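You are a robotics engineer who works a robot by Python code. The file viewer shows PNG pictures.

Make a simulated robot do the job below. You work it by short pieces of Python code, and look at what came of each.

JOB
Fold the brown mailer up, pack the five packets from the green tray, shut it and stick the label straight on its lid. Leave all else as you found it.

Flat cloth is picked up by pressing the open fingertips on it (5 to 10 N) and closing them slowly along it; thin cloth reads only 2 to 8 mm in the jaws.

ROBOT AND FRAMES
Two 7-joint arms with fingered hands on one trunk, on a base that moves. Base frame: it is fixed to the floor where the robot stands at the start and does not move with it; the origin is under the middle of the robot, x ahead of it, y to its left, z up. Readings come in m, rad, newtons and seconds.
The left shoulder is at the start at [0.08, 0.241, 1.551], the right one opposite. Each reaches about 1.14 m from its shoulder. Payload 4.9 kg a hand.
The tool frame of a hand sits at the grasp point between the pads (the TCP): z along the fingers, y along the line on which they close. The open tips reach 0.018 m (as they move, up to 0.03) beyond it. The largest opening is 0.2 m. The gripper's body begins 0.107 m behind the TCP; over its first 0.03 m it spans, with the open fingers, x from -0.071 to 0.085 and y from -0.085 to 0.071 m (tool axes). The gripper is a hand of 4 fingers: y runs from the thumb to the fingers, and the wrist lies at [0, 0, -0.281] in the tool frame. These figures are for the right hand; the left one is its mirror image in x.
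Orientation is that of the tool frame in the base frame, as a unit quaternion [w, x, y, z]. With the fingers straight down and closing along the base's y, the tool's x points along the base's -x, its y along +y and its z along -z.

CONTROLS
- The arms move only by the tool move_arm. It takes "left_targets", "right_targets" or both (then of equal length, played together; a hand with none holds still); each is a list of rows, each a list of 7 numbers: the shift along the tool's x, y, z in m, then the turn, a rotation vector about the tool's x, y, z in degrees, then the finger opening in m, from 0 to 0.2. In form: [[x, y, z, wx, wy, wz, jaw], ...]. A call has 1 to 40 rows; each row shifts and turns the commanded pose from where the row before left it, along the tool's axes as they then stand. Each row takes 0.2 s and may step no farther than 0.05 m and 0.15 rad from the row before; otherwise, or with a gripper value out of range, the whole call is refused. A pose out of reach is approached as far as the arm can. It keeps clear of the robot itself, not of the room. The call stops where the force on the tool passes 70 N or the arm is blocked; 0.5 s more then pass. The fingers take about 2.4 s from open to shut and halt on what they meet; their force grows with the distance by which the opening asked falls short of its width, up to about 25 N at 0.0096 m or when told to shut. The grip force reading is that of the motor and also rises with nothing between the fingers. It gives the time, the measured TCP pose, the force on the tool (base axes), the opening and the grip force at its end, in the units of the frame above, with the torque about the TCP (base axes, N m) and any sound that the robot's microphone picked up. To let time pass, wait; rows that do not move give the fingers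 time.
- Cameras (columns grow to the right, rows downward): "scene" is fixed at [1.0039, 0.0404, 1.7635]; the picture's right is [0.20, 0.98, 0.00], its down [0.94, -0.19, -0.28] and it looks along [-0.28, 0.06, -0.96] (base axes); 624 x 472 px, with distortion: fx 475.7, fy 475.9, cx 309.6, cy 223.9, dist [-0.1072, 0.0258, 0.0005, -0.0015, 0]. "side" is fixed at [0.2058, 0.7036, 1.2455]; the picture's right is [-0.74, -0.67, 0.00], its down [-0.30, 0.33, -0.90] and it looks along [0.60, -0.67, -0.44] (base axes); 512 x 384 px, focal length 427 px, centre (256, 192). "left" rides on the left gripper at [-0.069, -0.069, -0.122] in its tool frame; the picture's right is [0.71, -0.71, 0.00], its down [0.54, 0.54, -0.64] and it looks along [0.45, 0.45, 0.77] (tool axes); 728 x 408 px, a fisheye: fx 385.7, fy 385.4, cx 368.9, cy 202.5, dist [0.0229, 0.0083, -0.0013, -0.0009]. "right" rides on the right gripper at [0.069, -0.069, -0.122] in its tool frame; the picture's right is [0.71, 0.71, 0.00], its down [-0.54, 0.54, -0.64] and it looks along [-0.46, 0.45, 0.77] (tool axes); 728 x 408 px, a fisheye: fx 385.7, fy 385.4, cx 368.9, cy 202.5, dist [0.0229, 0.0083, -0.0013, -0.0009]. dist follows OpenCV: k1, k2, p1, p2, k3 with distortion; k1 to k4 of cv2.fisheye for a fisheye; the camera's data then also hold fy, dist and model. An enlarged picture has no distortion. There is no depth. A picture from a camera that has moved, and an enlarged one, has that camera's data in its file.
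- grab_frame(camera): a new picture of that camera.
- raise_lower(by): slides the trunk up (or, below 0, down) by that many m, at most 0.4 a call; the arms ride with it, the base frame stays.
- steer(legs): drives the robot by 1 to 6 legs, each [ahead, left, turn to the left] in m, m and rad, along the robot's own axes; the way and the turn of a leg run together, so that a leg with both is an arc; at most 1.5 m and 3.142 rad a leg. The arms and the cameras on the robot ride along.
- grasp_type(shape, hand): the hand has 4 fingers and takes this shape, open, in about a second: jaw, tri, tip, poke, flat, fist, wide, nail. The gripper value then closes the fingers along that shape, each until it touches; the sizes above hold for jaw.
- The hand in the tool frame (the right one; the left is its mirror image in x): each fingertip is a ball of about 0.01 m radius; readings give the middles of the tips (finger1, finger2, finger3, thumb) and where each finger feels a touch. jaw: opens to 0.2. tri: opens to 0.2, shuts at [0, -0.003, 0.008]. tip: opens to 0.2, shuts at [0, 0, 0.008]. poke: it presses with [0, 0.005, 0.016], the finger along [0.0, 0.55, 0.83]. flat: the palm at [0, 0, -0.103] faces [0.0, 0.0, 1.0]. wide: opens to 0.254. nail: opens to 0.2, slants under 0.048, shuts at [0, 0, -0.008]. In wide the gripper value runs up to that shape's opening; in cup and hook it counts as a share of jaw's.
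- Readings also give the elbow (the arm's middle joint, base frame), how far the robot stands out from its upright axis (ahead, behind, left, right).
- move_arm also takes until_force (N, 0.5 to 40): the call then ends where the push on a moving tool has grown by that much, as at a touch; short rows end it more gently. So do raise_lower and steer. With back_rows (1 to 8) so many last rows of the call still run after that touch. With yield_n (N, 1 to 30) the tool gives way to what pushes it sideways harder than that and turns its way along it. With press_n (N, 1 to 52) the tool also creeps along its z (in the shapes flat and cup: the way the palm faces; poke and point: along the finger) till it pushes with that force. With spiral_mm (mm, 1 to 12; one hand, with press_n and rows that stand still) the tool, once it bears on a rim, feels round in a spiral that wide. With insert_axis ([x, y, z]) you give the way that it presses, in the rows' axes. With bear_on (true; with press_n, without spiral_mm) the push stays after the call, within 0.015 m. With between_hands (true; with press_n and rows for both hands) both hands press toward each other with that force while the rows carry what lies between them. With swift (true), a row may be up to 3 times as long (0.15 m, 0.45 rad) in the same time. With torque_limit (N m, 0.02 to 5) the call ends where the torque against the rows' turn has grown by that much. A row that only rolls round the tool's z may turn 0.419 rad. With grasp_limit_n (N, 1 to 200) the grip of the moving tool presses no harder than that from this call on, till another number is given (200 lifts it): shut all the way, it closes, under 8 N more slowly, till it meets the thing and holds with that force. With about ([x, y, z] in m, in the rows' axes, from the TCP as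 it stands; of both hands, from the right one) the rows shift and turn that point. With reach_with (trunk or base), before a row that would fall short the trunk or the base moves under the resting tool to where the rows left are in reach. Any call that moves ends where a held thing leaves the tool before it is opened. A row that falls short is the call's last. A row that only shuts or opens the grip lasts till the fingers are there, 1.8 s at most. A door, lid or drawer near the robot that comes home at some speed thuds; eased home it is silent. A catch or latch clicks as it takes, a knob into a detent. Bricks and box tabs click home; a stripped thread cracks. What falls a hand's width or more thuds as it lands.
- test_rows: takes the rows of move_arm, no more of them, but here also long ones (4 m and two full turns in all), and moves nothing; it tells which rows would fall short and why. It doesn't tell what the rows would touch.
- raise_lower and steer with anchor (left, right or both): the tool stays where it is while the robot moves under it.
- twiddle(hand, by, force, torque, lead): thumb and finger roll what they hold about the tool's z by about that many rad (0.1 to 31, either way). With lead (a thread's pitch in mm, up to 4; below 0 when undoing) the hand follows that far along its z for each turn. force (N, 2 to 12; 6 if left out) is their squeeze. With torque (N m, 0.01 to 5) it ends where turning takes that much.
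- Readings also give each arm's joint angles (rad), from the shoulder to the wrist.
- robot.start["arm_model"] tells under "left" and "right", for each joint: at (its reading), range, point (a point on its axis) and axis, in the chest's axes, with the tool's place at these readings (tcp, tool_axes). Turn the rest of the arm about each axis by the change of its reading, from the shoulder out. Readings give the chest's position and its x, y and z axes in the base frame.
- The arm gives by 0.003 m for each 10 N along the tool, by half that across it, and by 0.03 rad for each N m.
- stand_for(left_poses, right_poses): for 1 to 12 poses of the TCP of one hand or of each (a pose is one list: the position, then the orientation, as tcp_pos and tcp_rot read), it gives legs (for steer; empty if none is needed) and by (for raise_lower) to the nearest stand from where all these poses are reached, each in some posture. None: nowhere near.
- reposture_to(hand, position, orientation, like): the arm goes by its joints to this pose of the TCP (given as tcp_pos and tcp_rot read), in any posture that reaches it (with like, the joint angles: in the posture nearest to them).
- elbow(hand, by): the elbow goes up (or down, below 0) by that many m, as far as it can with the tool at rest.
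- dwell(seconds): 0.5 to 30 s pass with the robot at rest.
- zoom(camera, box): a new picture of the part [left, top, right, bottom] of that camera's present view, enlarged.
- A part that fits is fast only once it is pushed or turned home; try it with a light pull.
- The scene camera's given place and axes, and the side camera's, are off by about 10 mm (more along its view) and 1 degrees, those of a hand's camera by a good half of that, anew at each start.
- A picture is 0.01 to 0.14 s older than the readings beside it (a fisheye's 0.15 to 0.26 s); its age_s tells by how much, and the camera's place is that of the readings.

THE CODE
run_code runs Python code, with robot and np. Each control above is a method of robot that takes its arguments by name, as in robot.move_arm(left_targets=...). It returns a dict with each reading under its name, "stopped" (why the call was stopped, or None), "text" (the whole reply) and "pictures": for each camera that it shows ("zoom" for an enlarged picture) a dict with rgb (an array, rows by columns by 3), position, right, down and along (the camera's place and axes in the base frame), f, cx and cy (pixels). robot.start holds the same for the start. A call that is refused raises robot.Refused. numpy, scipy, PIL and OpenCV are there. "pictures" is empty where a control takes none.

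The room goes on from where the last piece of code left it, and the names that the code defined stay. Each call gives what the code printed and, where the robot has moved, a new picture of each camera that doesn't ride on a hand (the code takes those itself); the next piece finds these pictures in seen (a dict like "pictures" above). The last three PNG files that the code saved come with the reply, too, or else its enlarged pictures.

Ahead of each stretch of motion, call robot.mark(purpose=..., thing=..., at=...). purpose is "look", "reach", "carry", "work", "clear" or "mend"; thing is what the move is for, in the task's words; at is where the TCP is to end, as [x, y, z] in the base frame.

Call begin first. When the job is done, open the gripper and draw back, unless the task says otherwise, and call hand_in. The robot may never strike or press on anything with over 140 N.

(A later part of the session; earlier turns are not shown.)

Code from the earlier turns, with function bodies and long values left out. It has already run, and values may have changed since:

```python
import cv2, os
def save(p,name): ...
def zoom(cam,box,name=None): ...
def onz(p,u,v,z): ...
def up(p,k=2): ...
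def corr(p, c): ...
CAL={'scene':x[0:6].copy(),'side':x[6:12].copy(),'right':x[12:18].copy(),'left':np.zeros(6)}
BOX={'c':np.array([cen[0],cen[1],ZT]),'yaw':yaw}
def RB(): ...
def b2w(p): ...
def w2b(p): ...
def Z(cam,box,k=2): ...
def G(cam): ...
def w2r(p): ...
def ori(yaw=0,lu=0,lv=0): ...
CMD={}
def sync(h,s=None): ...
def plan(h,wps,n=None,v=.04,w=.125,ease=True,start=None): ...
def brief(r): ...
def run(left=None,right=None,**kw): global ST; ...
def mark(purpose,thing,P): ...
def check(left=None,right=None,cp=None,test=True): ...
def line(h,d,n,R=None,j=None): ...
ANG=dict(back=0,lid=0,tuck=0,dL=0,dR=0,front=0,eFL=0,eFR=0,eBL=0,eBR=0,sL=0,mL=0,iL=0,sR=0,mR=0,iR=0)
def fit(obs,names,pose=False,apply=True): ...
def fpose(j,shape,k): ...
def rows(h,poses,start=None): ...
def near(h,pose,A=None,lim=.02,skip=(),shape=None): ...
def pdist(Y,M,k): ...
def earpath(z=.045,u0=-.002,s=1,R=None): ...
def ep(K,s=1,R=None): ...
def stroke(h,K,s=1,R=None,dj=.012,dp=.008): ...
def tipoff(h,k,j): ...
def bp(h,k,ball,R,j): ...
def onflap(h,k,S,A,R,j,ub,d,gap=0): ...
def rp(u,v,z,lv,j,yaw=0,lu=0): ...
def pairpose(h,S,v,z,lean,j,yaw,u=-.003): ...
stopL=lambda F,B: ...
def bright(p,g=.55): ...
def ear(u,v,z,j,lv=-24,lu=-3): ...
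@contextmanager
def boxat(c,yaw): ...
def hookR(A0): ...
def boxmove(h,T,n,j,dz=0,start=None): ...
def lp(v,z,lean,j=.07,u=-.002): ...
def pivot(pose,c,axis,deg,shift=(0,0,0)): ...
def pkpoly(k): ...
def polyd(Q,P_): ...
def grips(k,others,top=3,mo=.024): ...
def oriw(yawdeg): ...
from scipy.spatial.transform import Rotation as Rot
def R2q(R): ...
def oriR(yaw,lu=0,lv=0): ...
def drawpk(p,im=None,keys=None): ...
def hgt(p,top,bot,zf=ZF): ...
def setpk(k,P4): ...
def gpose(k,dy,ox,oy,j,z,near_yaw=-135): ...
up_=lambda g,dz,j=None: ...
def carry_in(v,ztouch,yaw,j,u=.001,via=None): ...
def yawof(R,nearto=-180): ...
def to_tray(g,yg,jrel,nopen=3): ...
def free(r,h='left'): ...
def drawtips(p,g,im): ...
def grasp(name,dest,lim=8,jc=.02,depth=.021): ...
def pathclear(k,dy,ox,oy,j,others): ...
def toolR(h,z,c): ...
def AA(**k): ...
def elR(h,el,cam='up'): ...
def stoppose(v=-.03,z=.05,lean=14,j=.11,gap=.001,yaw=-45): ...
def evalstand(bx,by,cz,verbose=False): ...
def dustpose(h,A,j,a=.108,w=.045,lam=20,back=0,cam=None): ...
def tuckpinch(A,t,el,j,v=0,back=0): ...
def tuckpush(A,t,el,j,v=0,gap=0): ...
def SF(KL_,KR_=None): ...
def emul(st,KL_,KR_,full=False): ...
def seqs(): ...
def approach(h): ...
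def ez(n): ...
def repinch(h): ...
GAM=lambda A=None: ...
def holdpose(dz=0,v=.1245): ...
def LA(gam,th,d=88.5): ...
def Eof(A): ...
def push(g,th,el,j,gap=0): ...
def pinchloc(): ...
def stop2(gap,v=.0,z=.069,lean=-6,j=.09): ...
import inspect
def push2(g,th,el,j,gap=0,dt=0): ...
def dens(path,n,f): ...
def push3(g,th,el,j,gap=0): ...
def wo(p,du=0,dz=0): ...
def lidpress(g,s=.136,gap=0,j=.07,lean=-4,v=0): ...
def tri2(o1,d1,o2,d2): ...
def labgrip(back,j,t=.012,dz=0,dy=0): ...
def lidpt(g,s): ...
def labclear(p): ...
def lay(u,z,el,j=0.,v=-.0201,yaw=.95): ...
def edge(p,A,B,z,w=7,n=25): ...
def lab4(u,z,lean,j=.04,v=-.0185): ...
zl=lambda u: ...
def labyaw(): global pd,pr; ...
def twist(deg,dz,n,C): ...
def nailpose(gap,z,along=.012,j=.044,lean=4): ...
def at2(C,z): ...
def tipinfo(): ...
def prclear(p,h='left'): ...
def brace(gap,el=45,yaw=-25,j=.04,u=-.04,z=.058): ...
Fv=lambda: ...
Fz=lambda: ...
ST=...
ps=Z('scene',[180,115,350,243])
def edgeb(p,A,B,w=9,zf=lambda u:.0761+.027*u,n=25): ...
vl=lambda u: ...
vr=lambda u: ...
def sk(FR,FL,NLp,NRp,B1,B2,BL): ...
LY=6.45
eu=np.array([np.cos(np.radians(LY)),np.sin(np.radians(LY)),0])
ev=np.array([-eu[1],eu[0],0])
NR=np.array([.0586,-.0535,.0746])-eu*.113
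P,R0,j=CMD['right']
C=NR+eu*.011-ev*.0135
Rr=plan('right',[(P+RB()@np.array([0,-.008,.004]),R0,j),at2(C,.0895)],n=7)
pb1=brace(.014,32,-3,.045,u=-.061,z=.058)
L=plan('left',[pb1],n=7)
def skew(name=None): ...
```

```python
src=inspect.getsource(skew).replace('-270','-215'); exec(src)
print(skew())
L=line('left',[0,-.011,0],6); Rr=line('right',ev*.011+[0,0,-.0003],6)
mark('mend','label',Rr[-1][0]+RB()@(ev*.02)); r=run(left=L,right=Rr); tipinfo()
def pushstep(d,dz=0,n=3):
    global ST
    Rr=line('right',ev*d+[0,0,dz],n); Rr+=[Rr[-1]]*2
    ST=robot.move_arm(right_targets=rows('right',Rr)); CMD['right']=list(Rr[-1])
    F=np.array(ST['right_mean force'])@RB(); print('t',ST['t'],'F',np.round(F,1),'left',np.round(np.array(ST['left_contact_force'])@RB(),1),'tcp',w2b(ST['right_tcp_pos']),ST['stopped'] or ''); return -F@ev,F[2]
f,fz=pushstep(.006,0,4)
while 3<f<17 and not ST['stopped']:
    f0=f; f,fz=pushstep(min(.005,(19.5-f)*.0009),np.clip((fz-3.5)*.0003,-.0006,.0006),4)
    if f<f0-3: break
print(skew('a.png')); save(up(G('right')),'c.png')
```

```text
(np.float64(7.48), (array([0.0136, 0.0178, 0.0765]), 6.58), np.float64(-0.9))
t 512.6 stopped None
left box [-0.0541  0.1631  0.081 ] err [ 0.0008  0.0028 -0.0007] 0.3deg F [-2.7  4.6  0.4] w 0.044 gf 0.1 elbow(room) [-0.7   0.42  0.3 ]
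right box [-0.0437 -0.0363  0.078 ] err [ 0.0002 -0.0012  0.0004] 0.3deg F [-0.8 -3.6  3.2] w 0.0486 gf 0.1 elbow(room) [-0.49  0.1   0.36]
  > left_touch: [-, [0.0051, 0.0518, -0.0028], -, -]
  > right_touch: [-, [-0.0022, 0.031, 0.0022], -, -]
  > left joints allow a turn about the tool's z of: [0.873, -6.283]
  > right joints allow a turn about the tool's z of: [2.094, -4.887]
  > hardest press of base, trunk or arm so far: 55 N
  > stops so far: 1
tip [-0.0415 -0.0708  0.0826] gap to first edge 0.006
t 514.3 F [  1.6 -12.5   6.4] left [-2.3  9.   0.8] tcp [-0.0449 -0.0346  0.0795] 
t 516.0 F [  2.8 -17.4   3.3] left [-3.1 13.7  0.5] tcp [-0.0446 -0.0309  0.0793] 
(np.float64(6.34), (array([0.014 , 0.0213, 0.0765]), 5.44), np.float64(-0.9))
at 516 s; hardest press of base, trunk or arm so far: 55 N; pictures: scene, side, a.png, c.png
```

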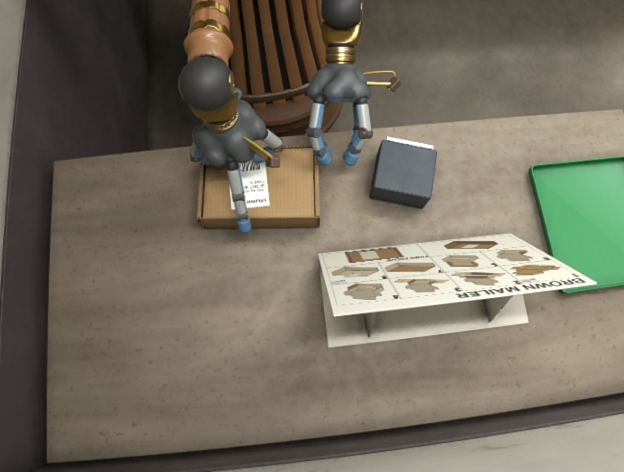

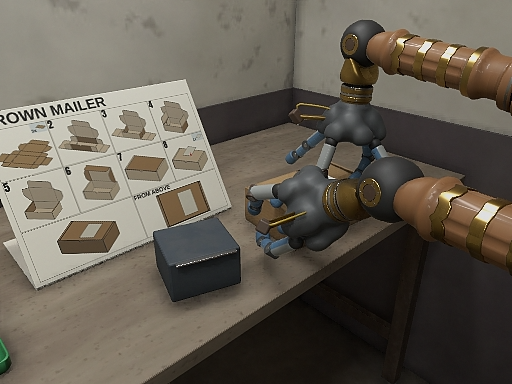

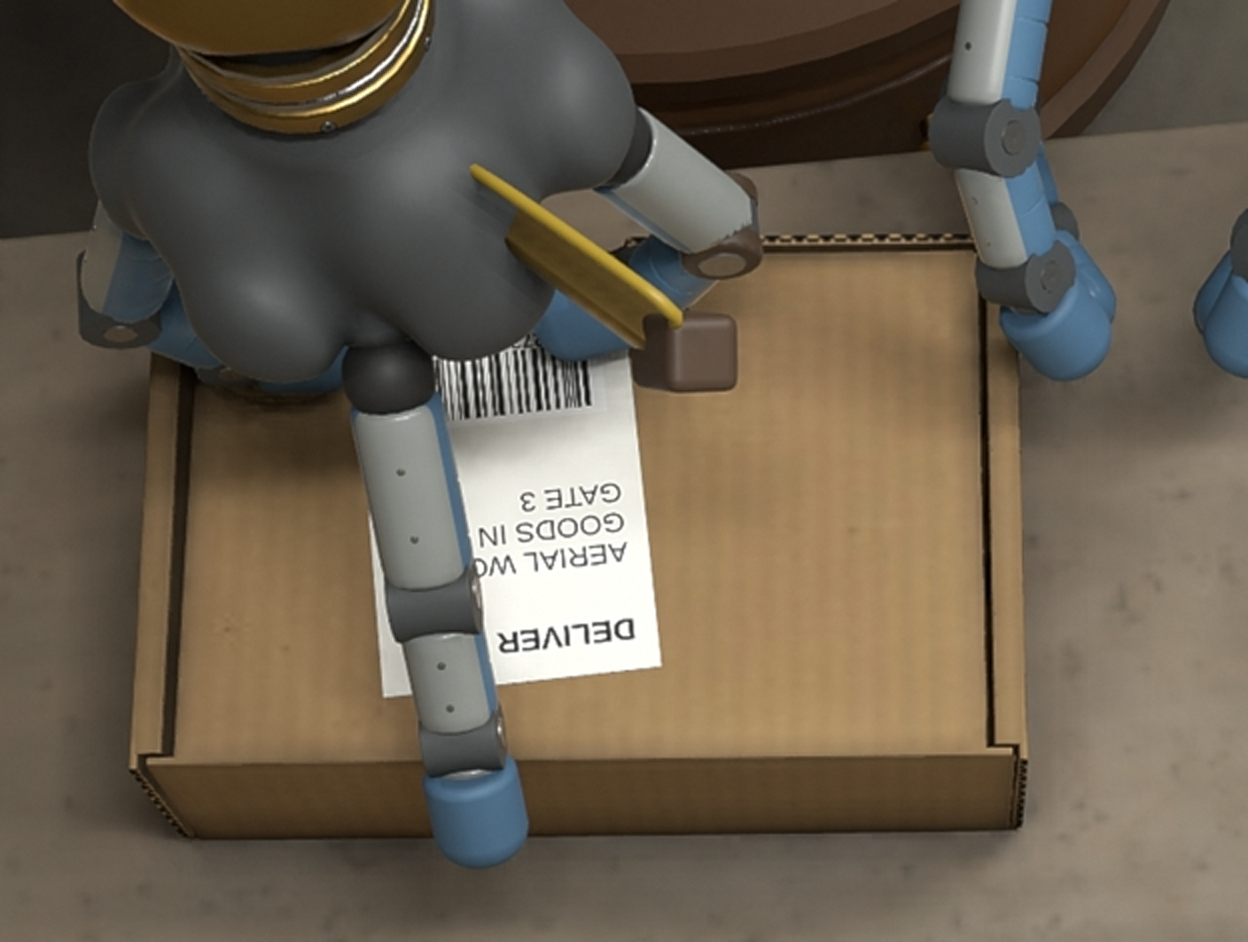

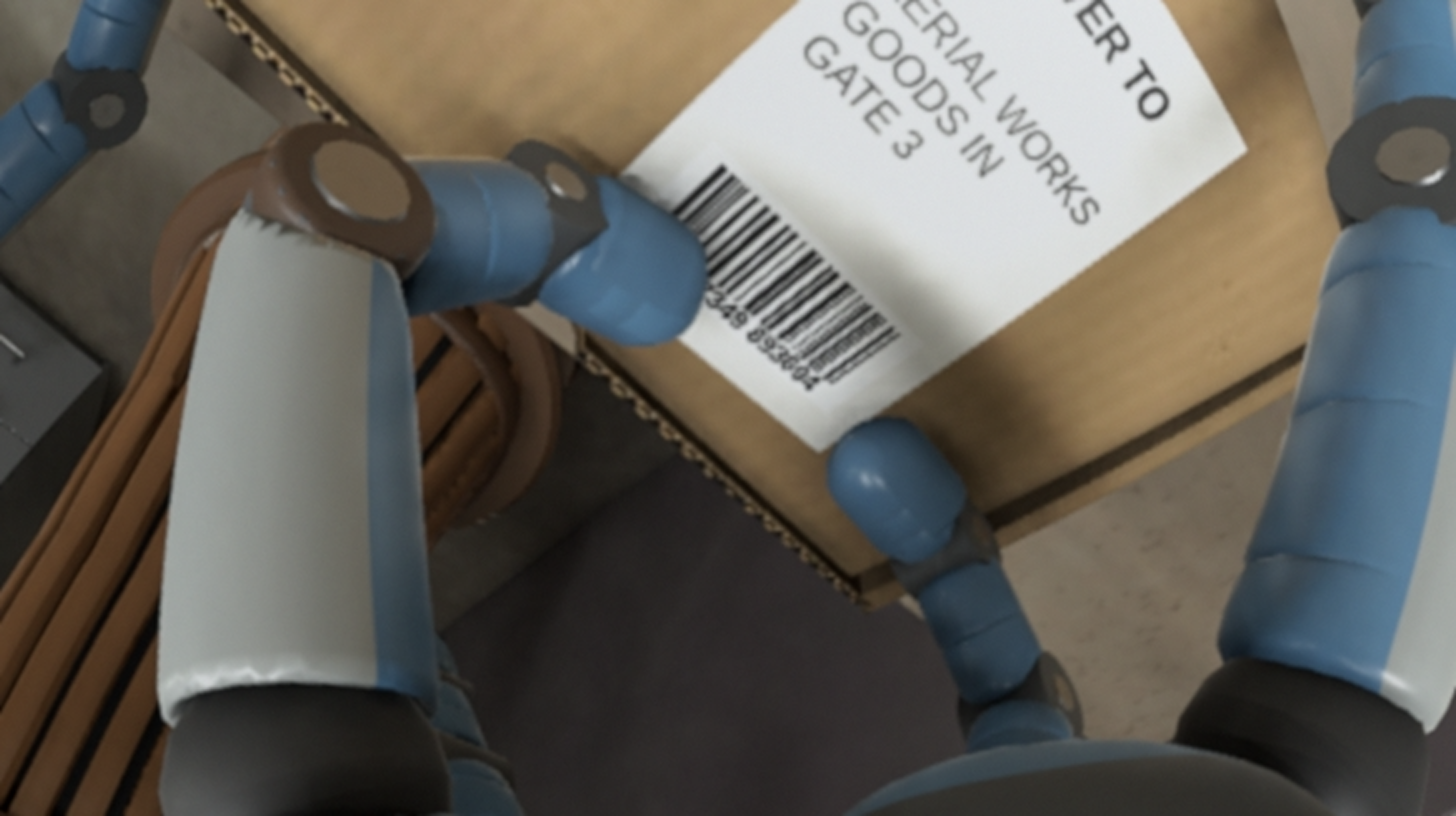

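```python
def skew(name=None):
    p=Z('scene',[180,115,350,243]); g=p['rgb'].astype(float)
    wh=(g.min(2)>200)&(g.max(2)-g.min(2)<30); n,lab,st,_=cv2.connectedComponentsWithStats(wh.astype(np.uint8))
    m=np.isin(lab,[i for i in range(1,n) if st[i,4]>3000 and st[i,1]>230]); ys,xs=np.nonzero(m)
    yb=int(ys[xs>xs.max()-25].max()); x1=lambda y:np.nonzero(m[y])[0].max()
    A=(x1(yb-235),yb-235); B=(x1(yb-18),yb-18); l=edge(p,A,B,lambda s:.0755+.002*s,w=6,n=40)
    def yb_(x): c=g[yb+50:yb+120,x-4:x+5].sum(2).mean(1); return yb+50+np.argmin(np.gradient(c))
    xa,xb=int(B[0])-40,int(B[0])+290; b=edge(p,(xa,yb_(xa)),(xb,yb_(xb)),.078,w=5,n=40)
    if name: save(p,name)
    return round(l[1]-b[1],2),l,b
print(skew(),skew())
ST=robot.dwell(seconds=5); brief(ST); print(skew('a.png'),skew())
```

```text
(6.37, (array([0.0144, 0.0213, 0.0765]), 5.43), (array([0.0779, 0.0577, 0.078 ]), -0.94)) (6.37, (array([0.0144, 0.0213, 0.0765]), 5.43), (array([0.0779, 0.0577, 0.078 ]), -0.94))
t 521.0 stopped None
left box [-0.0539  0.1697  0.0807] err [ 0.0022  0.0093 -0.001 ] 0.9deg F [-3.2 20.6  1.9] w 0.0443 gf 0.0 elbow(room) [-0.7   0.42  0.3 ]
right box [-0.045  -0.0325  0.0784] err [-0.0011 -0.0082  0.0002] 0.6deg F [  2.6 -21.2   0.6] w 0.0459 gf 0.1 elbow(room) [-0.49  0.1   0.36]
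  > left_mean force: [0.49, 18.18, 0.99]
  > left_touch: [-, [0.0072, 0.0485, -0.0005], -, -]
  > right_mean force: [-0.88, -20.66, 1.55]
  > right_touch: [-, [-0.0001, 0.025, 0.0013], -, -]
  > hardest press of base, trunk or arm so far: 55 N
  > stops so far: 1
(6.24, (array([0.0156, 0.0222, 0.0765]), 4.62), (array([0.0796, 0.0582, 0.078 ]), -1.62)) (6.24, (array([0.0156, 0.0222, 0.0765]), 4.62), (array([0.0796, 0.0582, 0.078 ]), -1.62))
at 521 s; hardest press of base, trunk or arm so far: 55 N; pictures: scene, side, a.png
```

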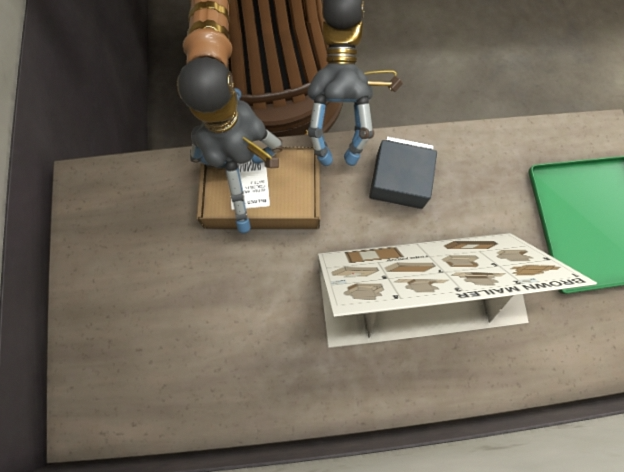

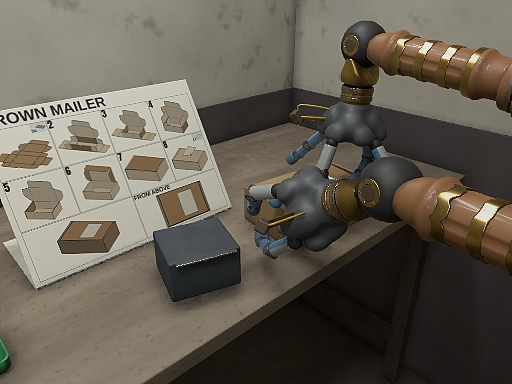

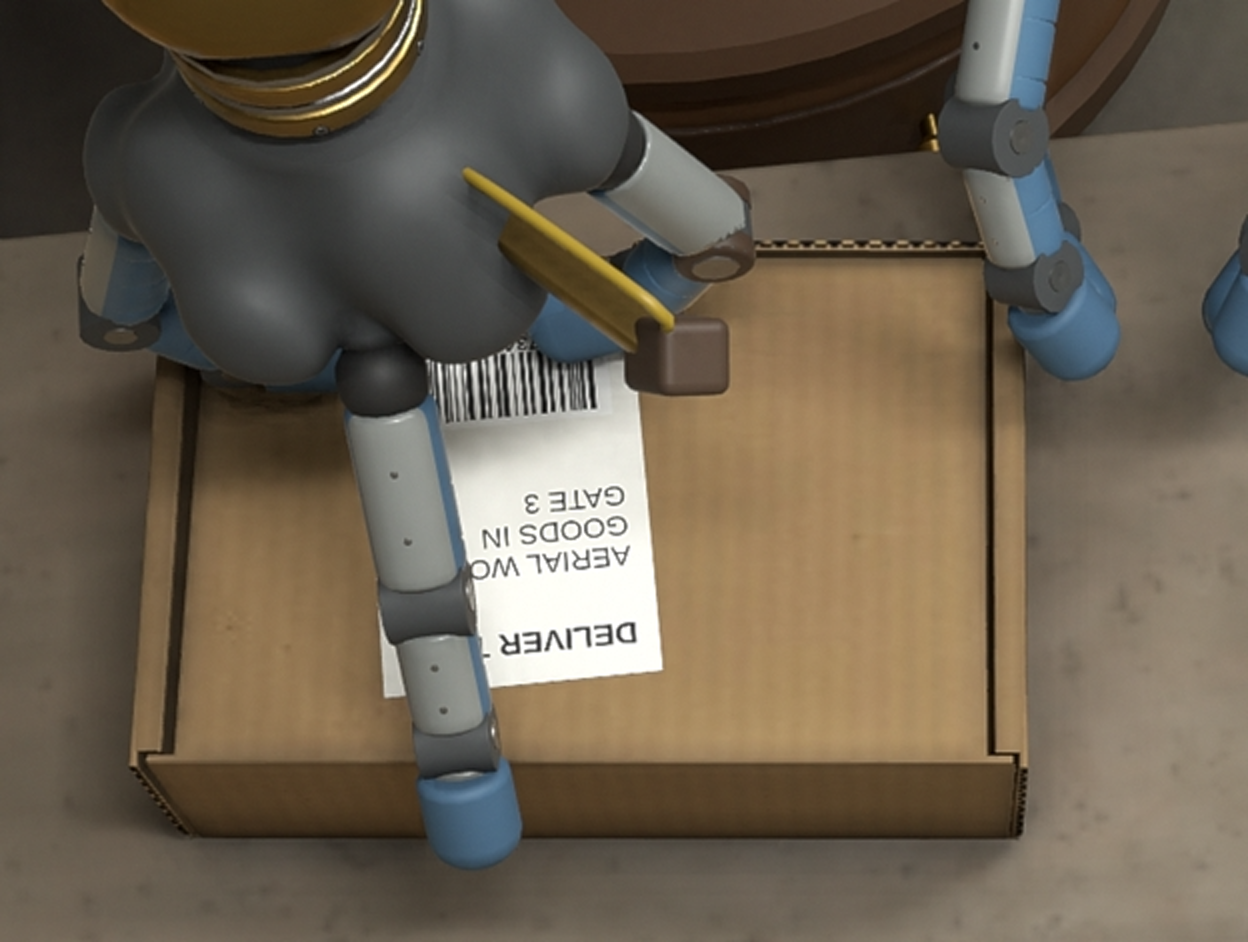

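```python
f,fz=pushstep(0,-.0008,1); print(skew())
ST=robot.dwell(seconds=10); brief(ST); print(skew('a.png'))
```

```text
t 521.6 F [  3.2 -20.6   1.6] left [-2.7 19.9  0.4] tcp [-0.0452 -0.0326  0.0782] 
(6.24, (array([0.0156, 0.0222, 0.0765]), 4.62), (array([0.0796, 0.0582, 0.078 ]), -1.62))
t 531.6 stopped None
left box [-0.0541  0.1694  0.0804] err [ 0.0019  0.0091 -0.0013] 0.9deg F [-2.9 19.   1.8] w 0.0435 gf 0.0 elbow(room) [-0.7   0.42  0.3 ]
right box [-0.0458 -0.0329  0.0786] err [-0.002  -0.0085  0.0012] 0.6deg F [  3.5 -18.9   1.7] w 0.0462 gf 0.0 elbow(room) [-0.49  0.1   0.36]
  > left_mean force: [0.37, 19.89, 1.02]
  > left_touch: [-, [0.0073, 0.0478, 0.0014], -, -]
  > right_mean force: [-0.14, -19.45, 1.96]
  > right_touch: [-, [-0.0008, 0.0275, 0.0022], -, -]
  > hardest press of base, trunk or arm so far: 55 N
  > stops so far: 1
(6.32, (array([0.0153, 0.0222, 0.0765]), 4.61), (array([0.0796, 0.0582, 0.078 ]), -1.71))
at 532 s; hardest press of base, trunk or arm so far: 55 N; pictures: scene, side, a.png
```

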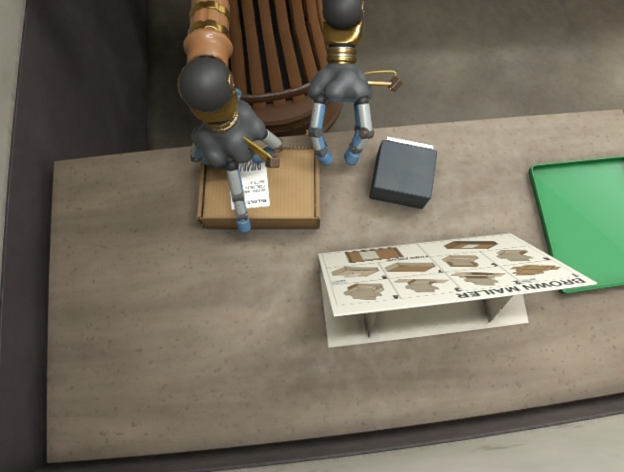

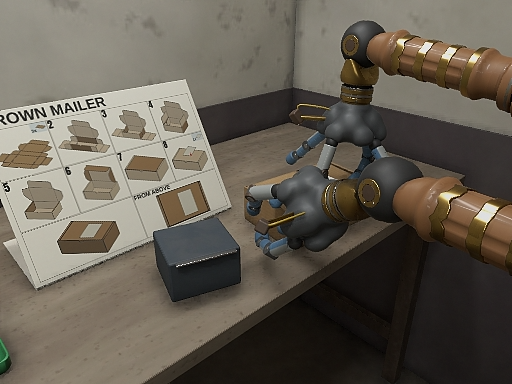

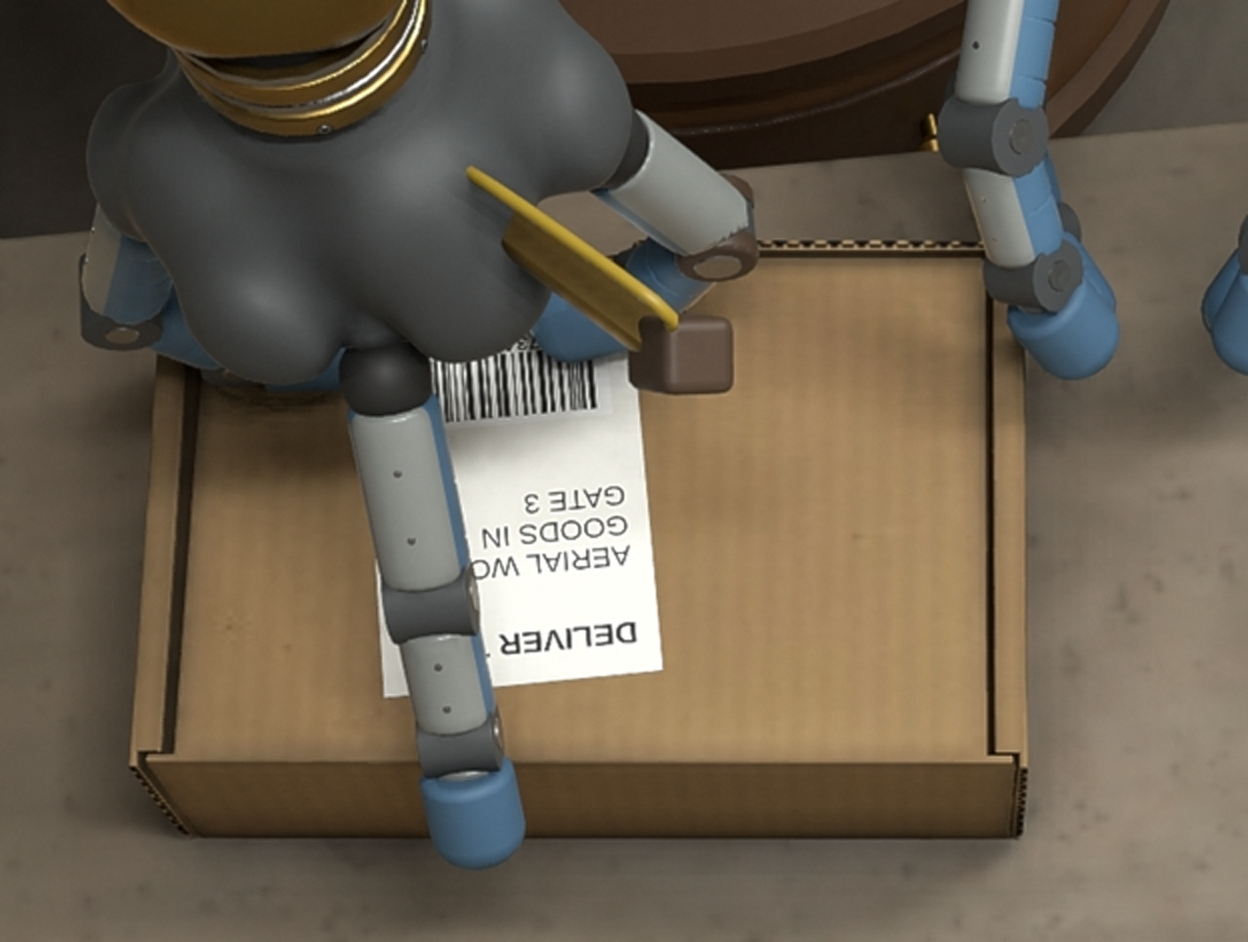

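```python
def rz(): return corr(zoom('right',[330,110,520,270]),CAL['right'])
z0=rz()
mark('mend','label',CMD['right'][0]+RB()@(ev*.01))
f,fz=pushstep(.003,0,2); s0=skew()[0]; print(s0); ims=[rz()['rgb']]
for k in range(6):
    f0=f; f,fz=pushstep(0,.0005 if fz>.9 else .0003,1); s=skew()[0]; print('  skew',s); ims.append(rz()['rgb'])
    if f<f0-1.5 or s<s0-.3 or (fz<0 and k>=3): break
h,w=ims[0].shape[:2]; save(np.hstack([ims[0],ims[-1]]),'b.png'); skew('a.png')
```

```text
t 532.8 F [  2.8 -22.1   5.1] left [-2.8 20.1  0.1] tcp [-0.0445 -0.0307  0.0794] 
6.34
t 533.5 F [  2.1 -22.6   4.8] left [-2.  18.5  0. ] tcp [-0.0448 -0.0308  0.0793] 
  skew 6.33
t 534.6 F [  2.2 -22.9   2.2] left [-3.2 19.   1.2] tcp [-0.0452 -0.0308  0.0783] 
  skew 6.34
t 535.3 F [  2.5 -23.5   1.4] left [-2.9 21.3  0.9] tcp [-0.0459 -0.0309  0.0772] 
  skew 6.33
t 536.4 F [-0.  -1.1 -0.2] left [-0.3  0.   0. ] tcp [-0.046  -0.0204  0.0788] 
  skew 13.53
at 536 s; hardest press of base, trunk or arm so far: 55 N; pictures: scene, side, b.png, a.png
```

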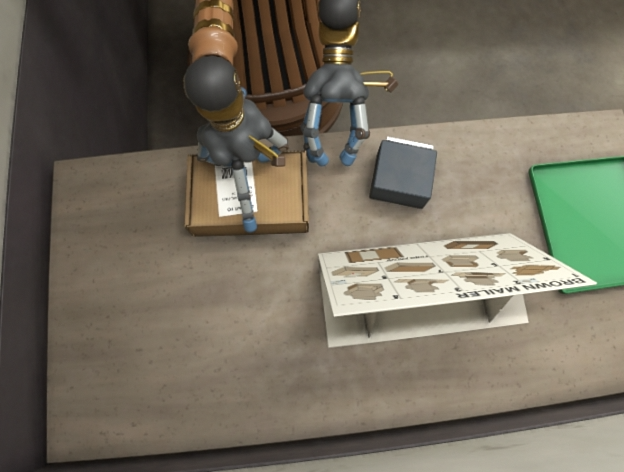

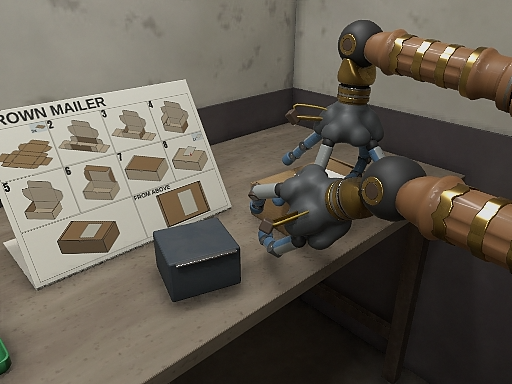

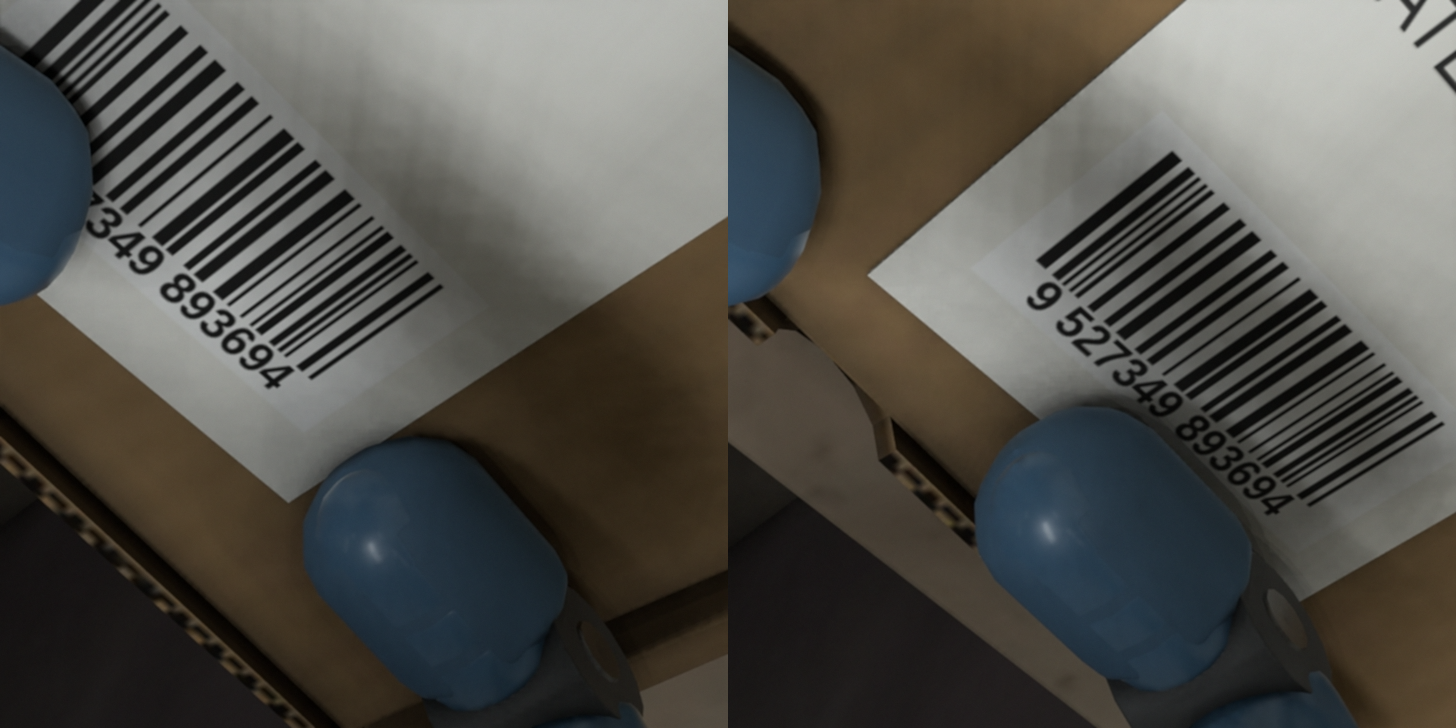

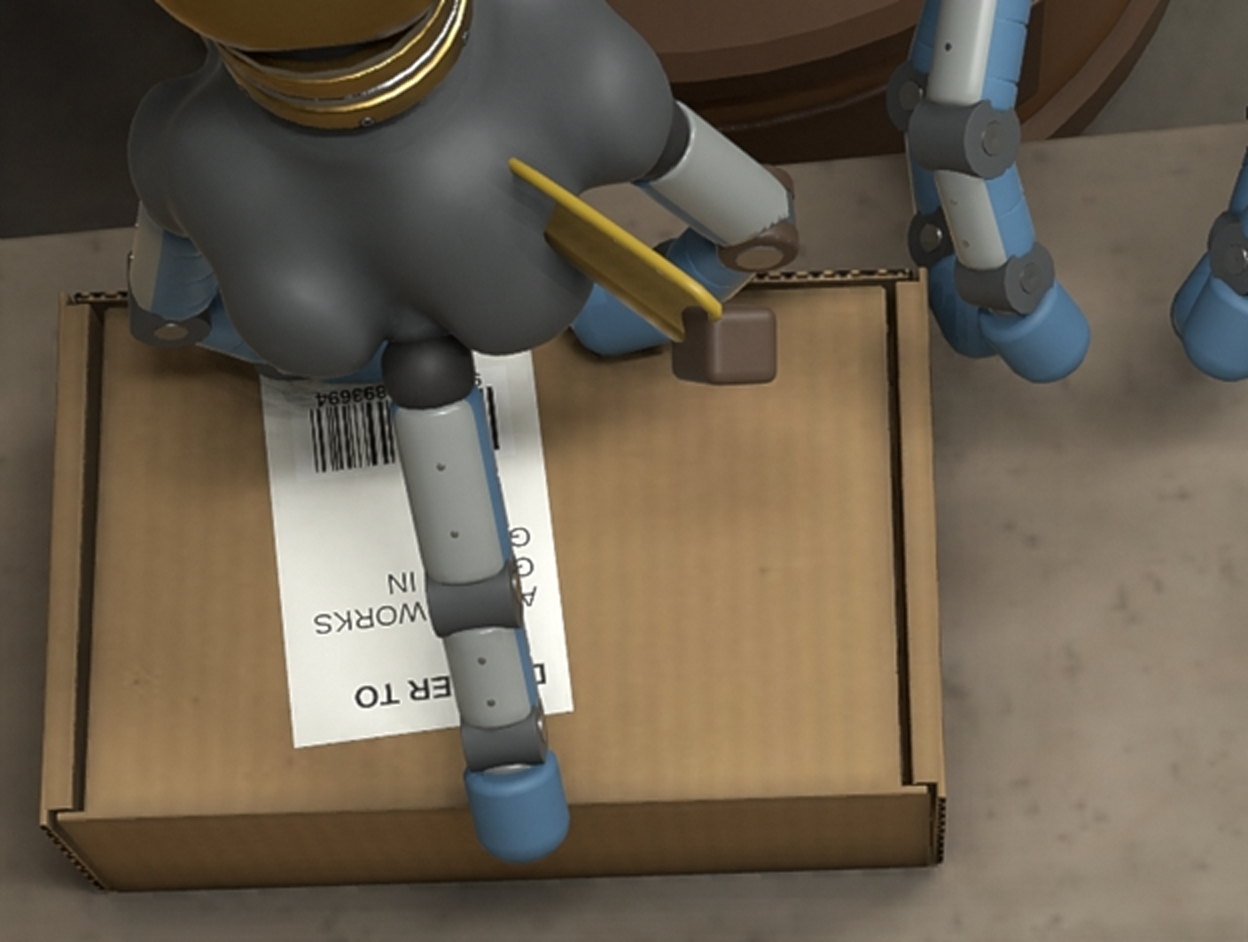

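```python
ps=Z('scene',[180,115,350,243])
obs=[(ps,'lid',.301,.11,885,290),(ps,'base',.076,-.12,106,886),(ps,'base',.076,.12,936,856),(ps,'lid',.151,.11,903,788),(ps,'lid',.151,-.11,84,815),(ps,'front',-.151,.118,911,278),(ps,'front',-.151,-.118,77,302)]
fit(obs,[],pose=True)
print('lid back',edge(ps,(590,803),(895,794),.078,w=5),edge(ps,(95,820),(440,808),.078,w=5),'lid left',edge(ps,(886,305),(903,775),lambda s:.074+.004*s,w=4))
print('label left',edge(ps,(532,365),(572,700),lambda s:.0748+.0026*s),'right',edge(ps,(265,420),(294,735),lambda s:.075+.0025*s,w=5),'far',edge(ps,(305,746),(450,727),.0776))
print('far corners',w2b(onz(ps,574,711,.78+.0776)),w2b(onz(ps,295,747,.78+.0776))); print(w2r(BOX['c']))
```

```text
{} pose [  9.  -23.4   0.2] res [-1. -4.  5. -1. -0.  4. -4.  1.  3. -1.  1.  1. -2.  1.]
lid back (array([0.0766, 0.0677, 0.078 ]), 0.05) (array([ 0.0767, -0.0605,  0.078 ]), -0.03) lid left (array([0.0027, 0.1104, 0.076 ]), 0.17)
label left (array([-0.0022,  0.0161,  0.0761]), 6.33) right (array([ 0.0087, -0.0593,  0.0762]), 6.31) far (array([ 0.0559, -0.0311,  0.0776]), 6.13)
far corners [0.0504 0.0223 0.0776] [ 0.0583 -0.0535  0.0776]
[-0.0125  0.1112  0.    ]
at 536 s; hardest press of base, trunk or arm so far: 55 N; pictures: 859_zoom.png
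```

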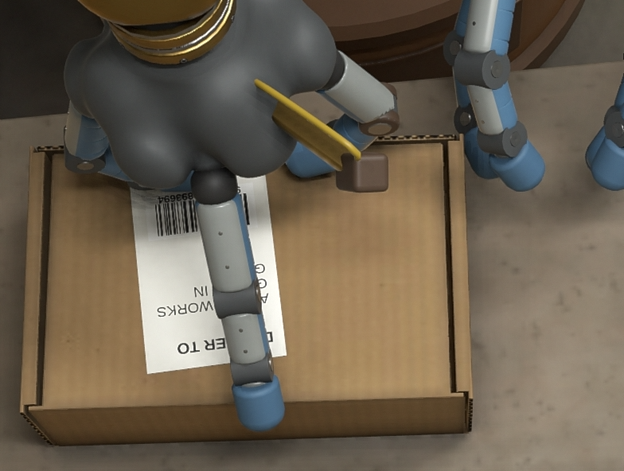

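```python
sync('left'); sync('right')
LY=6.3; eu=np.array([np.cos(np.radians(LY)),np.sin(np.radians(LY)),0]); ev=np.array([-eu[1],eu[0],0]); LC=np.array([.0544,-.0156,0])-eu*.0565
Rn=ori(-180+LY,0,0); JN=.03
def labp(s,gap): C=LC+eu*s; C[2]=.0761+.027*C[0]+.0007+.0092-.008+gap; return (b2w(C),Rn,JN)
P,R,j=CMD['right']; Rr=plan('right',[(P+RB()@np.array([.004,-.008,.006]),Rot.from_matrix([R,Rn]).mean().as_matrix(),JN),labp(-.038,.005),labp(-.038,.0015)],n=9); Rr=[(a,b,JN) for a,b,_ in Rr]
P,R,j=CMD['left']; Pe=(P+RB()@np.array([-.13,.01,.10]),R,.10)
L=plan('left',[(P+RB()@np.array([-.04,.002,.03]),R,j),Pe],v=.025)
print(min(prclear(p) for p in L),[near('right',labp(s,0),ANG,.006) for s in(-.038,0,.038)]); check(left=L,right=Rr)
mark('reach','label',Rr[-1][0]); r=run(left=L,right=Rr)
for s in(-.038,0,.038):
    if s>-.03:
        P,R,j=CMD['right']; r=run(right=plan('right',[(P+RB()@np.array([.004,0,.007]),R,j),labp(s-.008,.007),labp(s,.0015)],n=5))
    if r['stopped']: break
    sync('right'); mark('work','label',labp(s,0)[0]); r=run(right=[tuple(CMD['right'])]*7,press_n=10)
ps=Z('scene',[170,115,340,243]); pd=Z('side',[235,135,405,262]); save(ps,'a.png'); save(pd,'b.png')
```

```text
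0.0418 [{'lid': (-0.001, 'f2tip')}, {'lid': (-0.001, 'f2tip')}, {'lid': (-0.001, 'f2tip')}]
rows 9 {('left', 'printer'): (0.01, 0), 'hands': (0.041, 0)}
  q end {'left': array([-0.35, -0.4 , -0.02,  2.08, -0.18, -0.69, -2.15]), 'right': array([-0.15,  0.37,  0.01,  1.32, -0.01, -1.69,  1.77])}
  test: every row is in reach
left fingertips at the last pose, as now bent (base frame): [[0.499, 0.242, 0.937], [0.489, 0.184, 0.939], [0.512, 0.193, 0.976], [0.522, 0.237, 0.976]]
right fingertips at the last pose, as now bent (base frame): [[0.761, -0.032, 0.872], [0.613, -0.052, 0.868], [0.469, -0.012, 0.872], [0.617, 0.01, 0.867]]
t 538.6 stopped None
left box [-0.197   0.1922  0.1809] err [-0.0009  0.0004  0.0003] 0.1deg F [0.8 0.  0.6] w 0.0994 gf 0.1 elbow(room) [-0.84  0.43  0.32]
right box [-0.0392 -0.0263  0.0791] err [ 0.0002 -0.0003  0.0007] 0.4deg F [0.2 0.8 0.2] w 0.0295 gf 0.2 elbow(room) [-0.47  0.1   0.37]
  > left joints allow a turn about the tool's z of: [1.92, -0.873]
  > right joints allow a turn about the tool's z of: [1.92, -4.712]
  > hardest press of base, trunk or arm so far: 55 N
  > stops so far: 1
t 540.5 stopped None
left box [-0.1956  0.1918  0.1807] err [ 0.0004 -0.0002  0.0001] 0.1deg F [-0.5 -0.8 -0.7] w 0.0995 gf 0.1 elbow(room) [-0.84  0.43  0.32]
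right box [-0.0384 -0.0266  0.0755] err [0. 0. 0.] 0.0deg F [-2.3 -0.9 12.8] w 0.0305 gf 0.1 elbow(room) [-0.47  0.1   0.37]
  > left_mean force: [-0.05, -0.05, 0.02]
  > right_mean force: [-1.38, 0.07, 8.31]
  > right_touch: [-, [0.0018, 0.021, 0.0005], -, [0.0016, -0.0226, 0.0004]]
  > right joints allow a turn about the tool's z of: [1.92, -4.712]
  > hardest press of base, trunk or arm so far: 55 N
  > stops so far: 1
t 541.9 stopped None
left box [-0.1957  0.1914  0.1812] err [ 0.0003 -0.0006  0.0006] 0.1deg F [0.5 1.3 0.1] w 0.0995 gf 0.0 elbow(room) [-0.84  0.43  0.32]
right box [-0.0041 -0.0212  0.0777] err [-0.0022  0.001  -0.0018] 0.7deg F [-2.5 -0.5  5.6] w 0.0308 gf 0.0 elbow(room) [-0.43  0.1   0.4 ]
  > right_touch: [-, [0.0035, 0.0215, 0.0009], -, [0.0028, -0.0223, 0.0015]]
  > right joints allow a turn about the tool's z of: [1.745, -4.887]
  > hardest press of base, trunk or arm so far: 55 N
  > stops so far: 1
t 543.8 stopped None
left box [-0.1955  0.1915  0.181 ] err [ 0.0005 -0.0006  0.0004] 0.1deg F [-0.2 -1.   0.1] w 0.0995 gf 0.0 elbow(room) [-0.84  0.43  0.32]
right box [-0.0033 -0.0211  0.0775] err [0. 0. 0.] 0.0deg F [-3.5 -3.  12.3] w 0.0293 gf 0.0 elbow(room) [-0.43  0.1   0.4 ]
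  > left_mean force: [0.16, -0.02, 0.03]
  > right_mean force: [-3.53, -1.28, 10.0]
  > right_touch: [-, [0.003, 0.0203, 0.0009], -, [0.0031, -0.0212, 0.0015]]
  > right joints allow a turn about the tool's z of: [1.745, -4.887]
  > hardest press of base, trunk or arm so far: 55 N
  > stops so far: 1
t 545.3 stopped None
left box [-0.1955  0.1913  0.181 ] err [ 0.0004 -0.0007  0.0004] 0.1deg F [-0.1 -0.2 -1. ] w 0.0995 gf 0.1 elbow(room) [-0.84  0.43  0.32]
right box [ 0.0357 -0.0176  0.0781] err [-0.0003  0.0001 -0.0024] 0.3deg F [-1.4 -2.   4.4] w 0.0311 gf 0.1 elbow(room) [-0.39  0.1   0.42]
  > right_touch: [-, [0.0032, 0.0209, 0.0017], -, [0.0014, -0.0245, 0.0018]]
  > right joints allow a turn about the tool's z of: [1.745, -4.887]
  > hardest press of base, trunk or arm so far: 55 N
  > stops so far: 1
t 547.2 stopped None
left box [-0.1954  0.1916  0.181 ] err [ 0.0006 -0.0005  0.0004] 0.1deg F [ 0.2 -0.3  0.1] w 0.0995 gf 0.2 elbow(room) [-0.84  0.43  0.32]
right box [ 0.0368 -0.0175  0.0789] err [0. 0. 0.] 0.0deg F [-4.1 -1.2 10.6] w 0.0293 gf 0.0 elbow(room) [-0.39  0.1   0.42]
  > left_mean force: [0.05, -0.01, -0.12]
  > right_mean force: [-3.18, -1.14, 9.78]
  > right_touch: [-, [0.0027, 0.0208, 0.0009], -, [0.0017, -0.0207, 0.0012]]
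  > right joints allow a turn about the tool's z of: [1.745, -4.887]
  > hardest press of base, trunk or arm so far: 55 N
  > stops so far: 1
at 547 s; hardest press of base, trunk or arm so far: 55 N; pictures: scene, side, a.png, b.png
```

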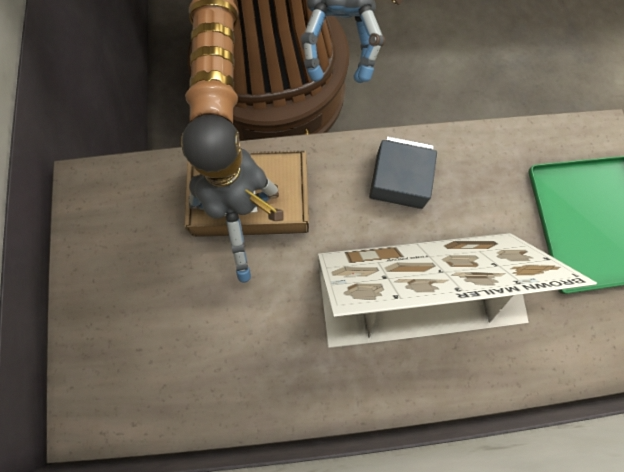

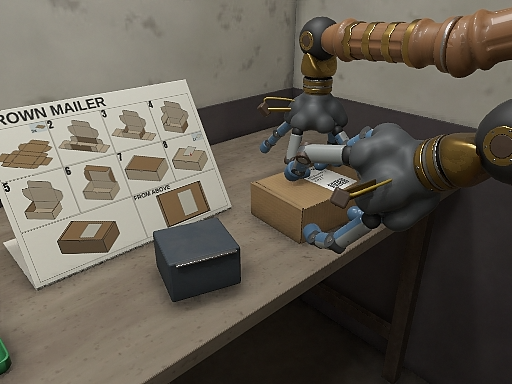

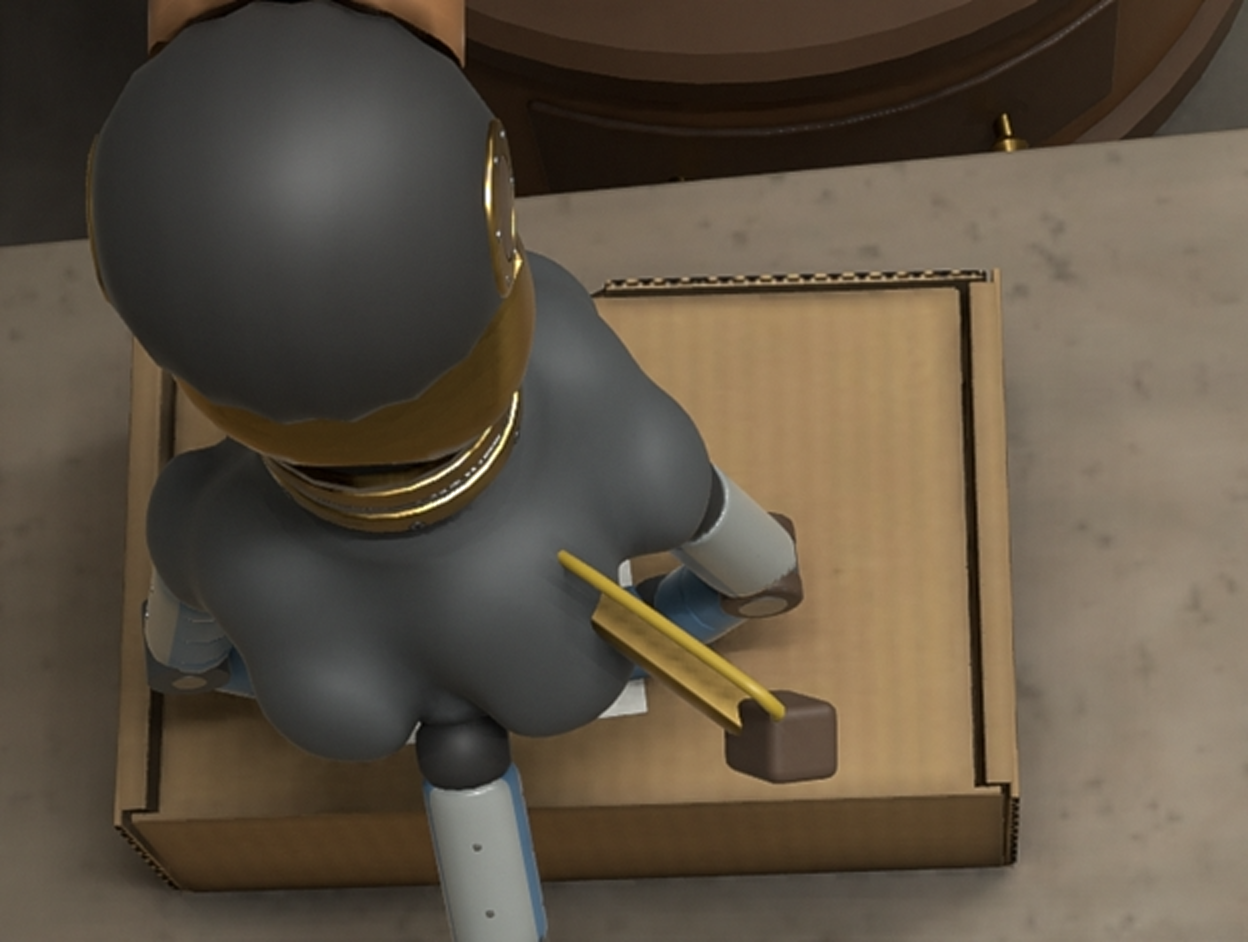

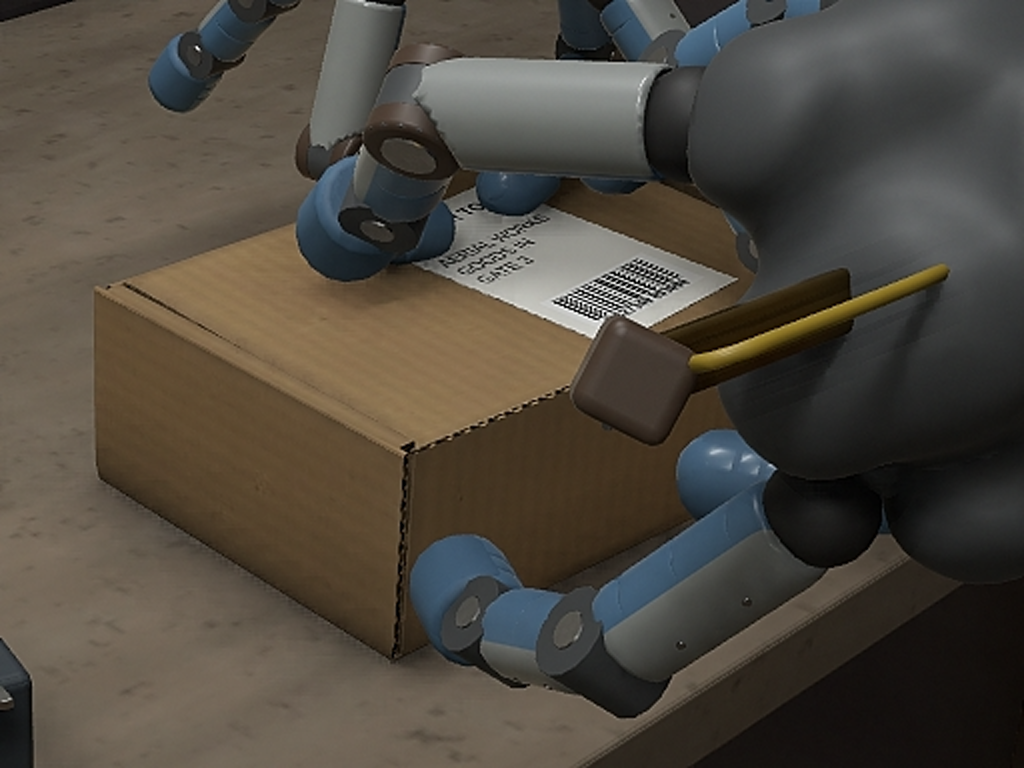

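```python
P,R,j=CMD['right']; Pe=(b2w([-.13,-.10,.22]),R,.10)
Rr=plan('right',[(P+RB()@np.array([-.003,0,.03]),R,j),(b2w([-.02,-.04,.16]),R,.06),Pe],v=.03); check(right=Rr)
mark('clear','mailer',Pe[0]); r=run(right=Rr)
ps=Z('scene',[170,130,325,247]); pd=Z('side',[235,145,395,265]); pr=up(G('right')); save(ps,'a.png'); save(pd,'b.png'); save(up(G('left')),'c.png')
```

```text
rows 10 {'hands': (0.125, 9)}
  q end {'left': array([-0.34, -0.4 , -0.02,  2.09, -0.17, -0.69, -2.16]), 'right': array([-1.04,  0.47,  1.26,  1.9 , -0.5 , -2.01,  1.23])}
  test: every row is in reach
right fingertips at the last pose, as now bent (base frame): [[0.658, -0.089, 1.008], [0.511, -0.104, 1.003], [0.367, -0.07, 1.008], [0.514, -0.056, 1.003]]
t 549.8 stopped None
left box [-0.1953  0.1914  0.1805] err [ 0.0006 -0.0007 -0.0001] 0.1deg F [-0.2 -0.7  0.5] w 0.0995 gf 0.0 elbow(room) [-0.84  0.43  0.32]
right box [-0.1313 -0.1002  0.2153] err [-0.0013 -0.     -0.0047] 0.1deg F [-0.3 -0.1 -0.4] w 0.1001 gf 0.0 elbow(room) [-0.53  0.11  0.36]
  > right joints allow a turn about the tool's z of: [2.443, -4.189]
  > hardest press of base, trunk or arm so far: 55 N
  > stops so far: 1
at 550 s; hardest press of base, trunk or arm so far: 55 N; pictures: scene, side, a.png, b.png, c.png
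```

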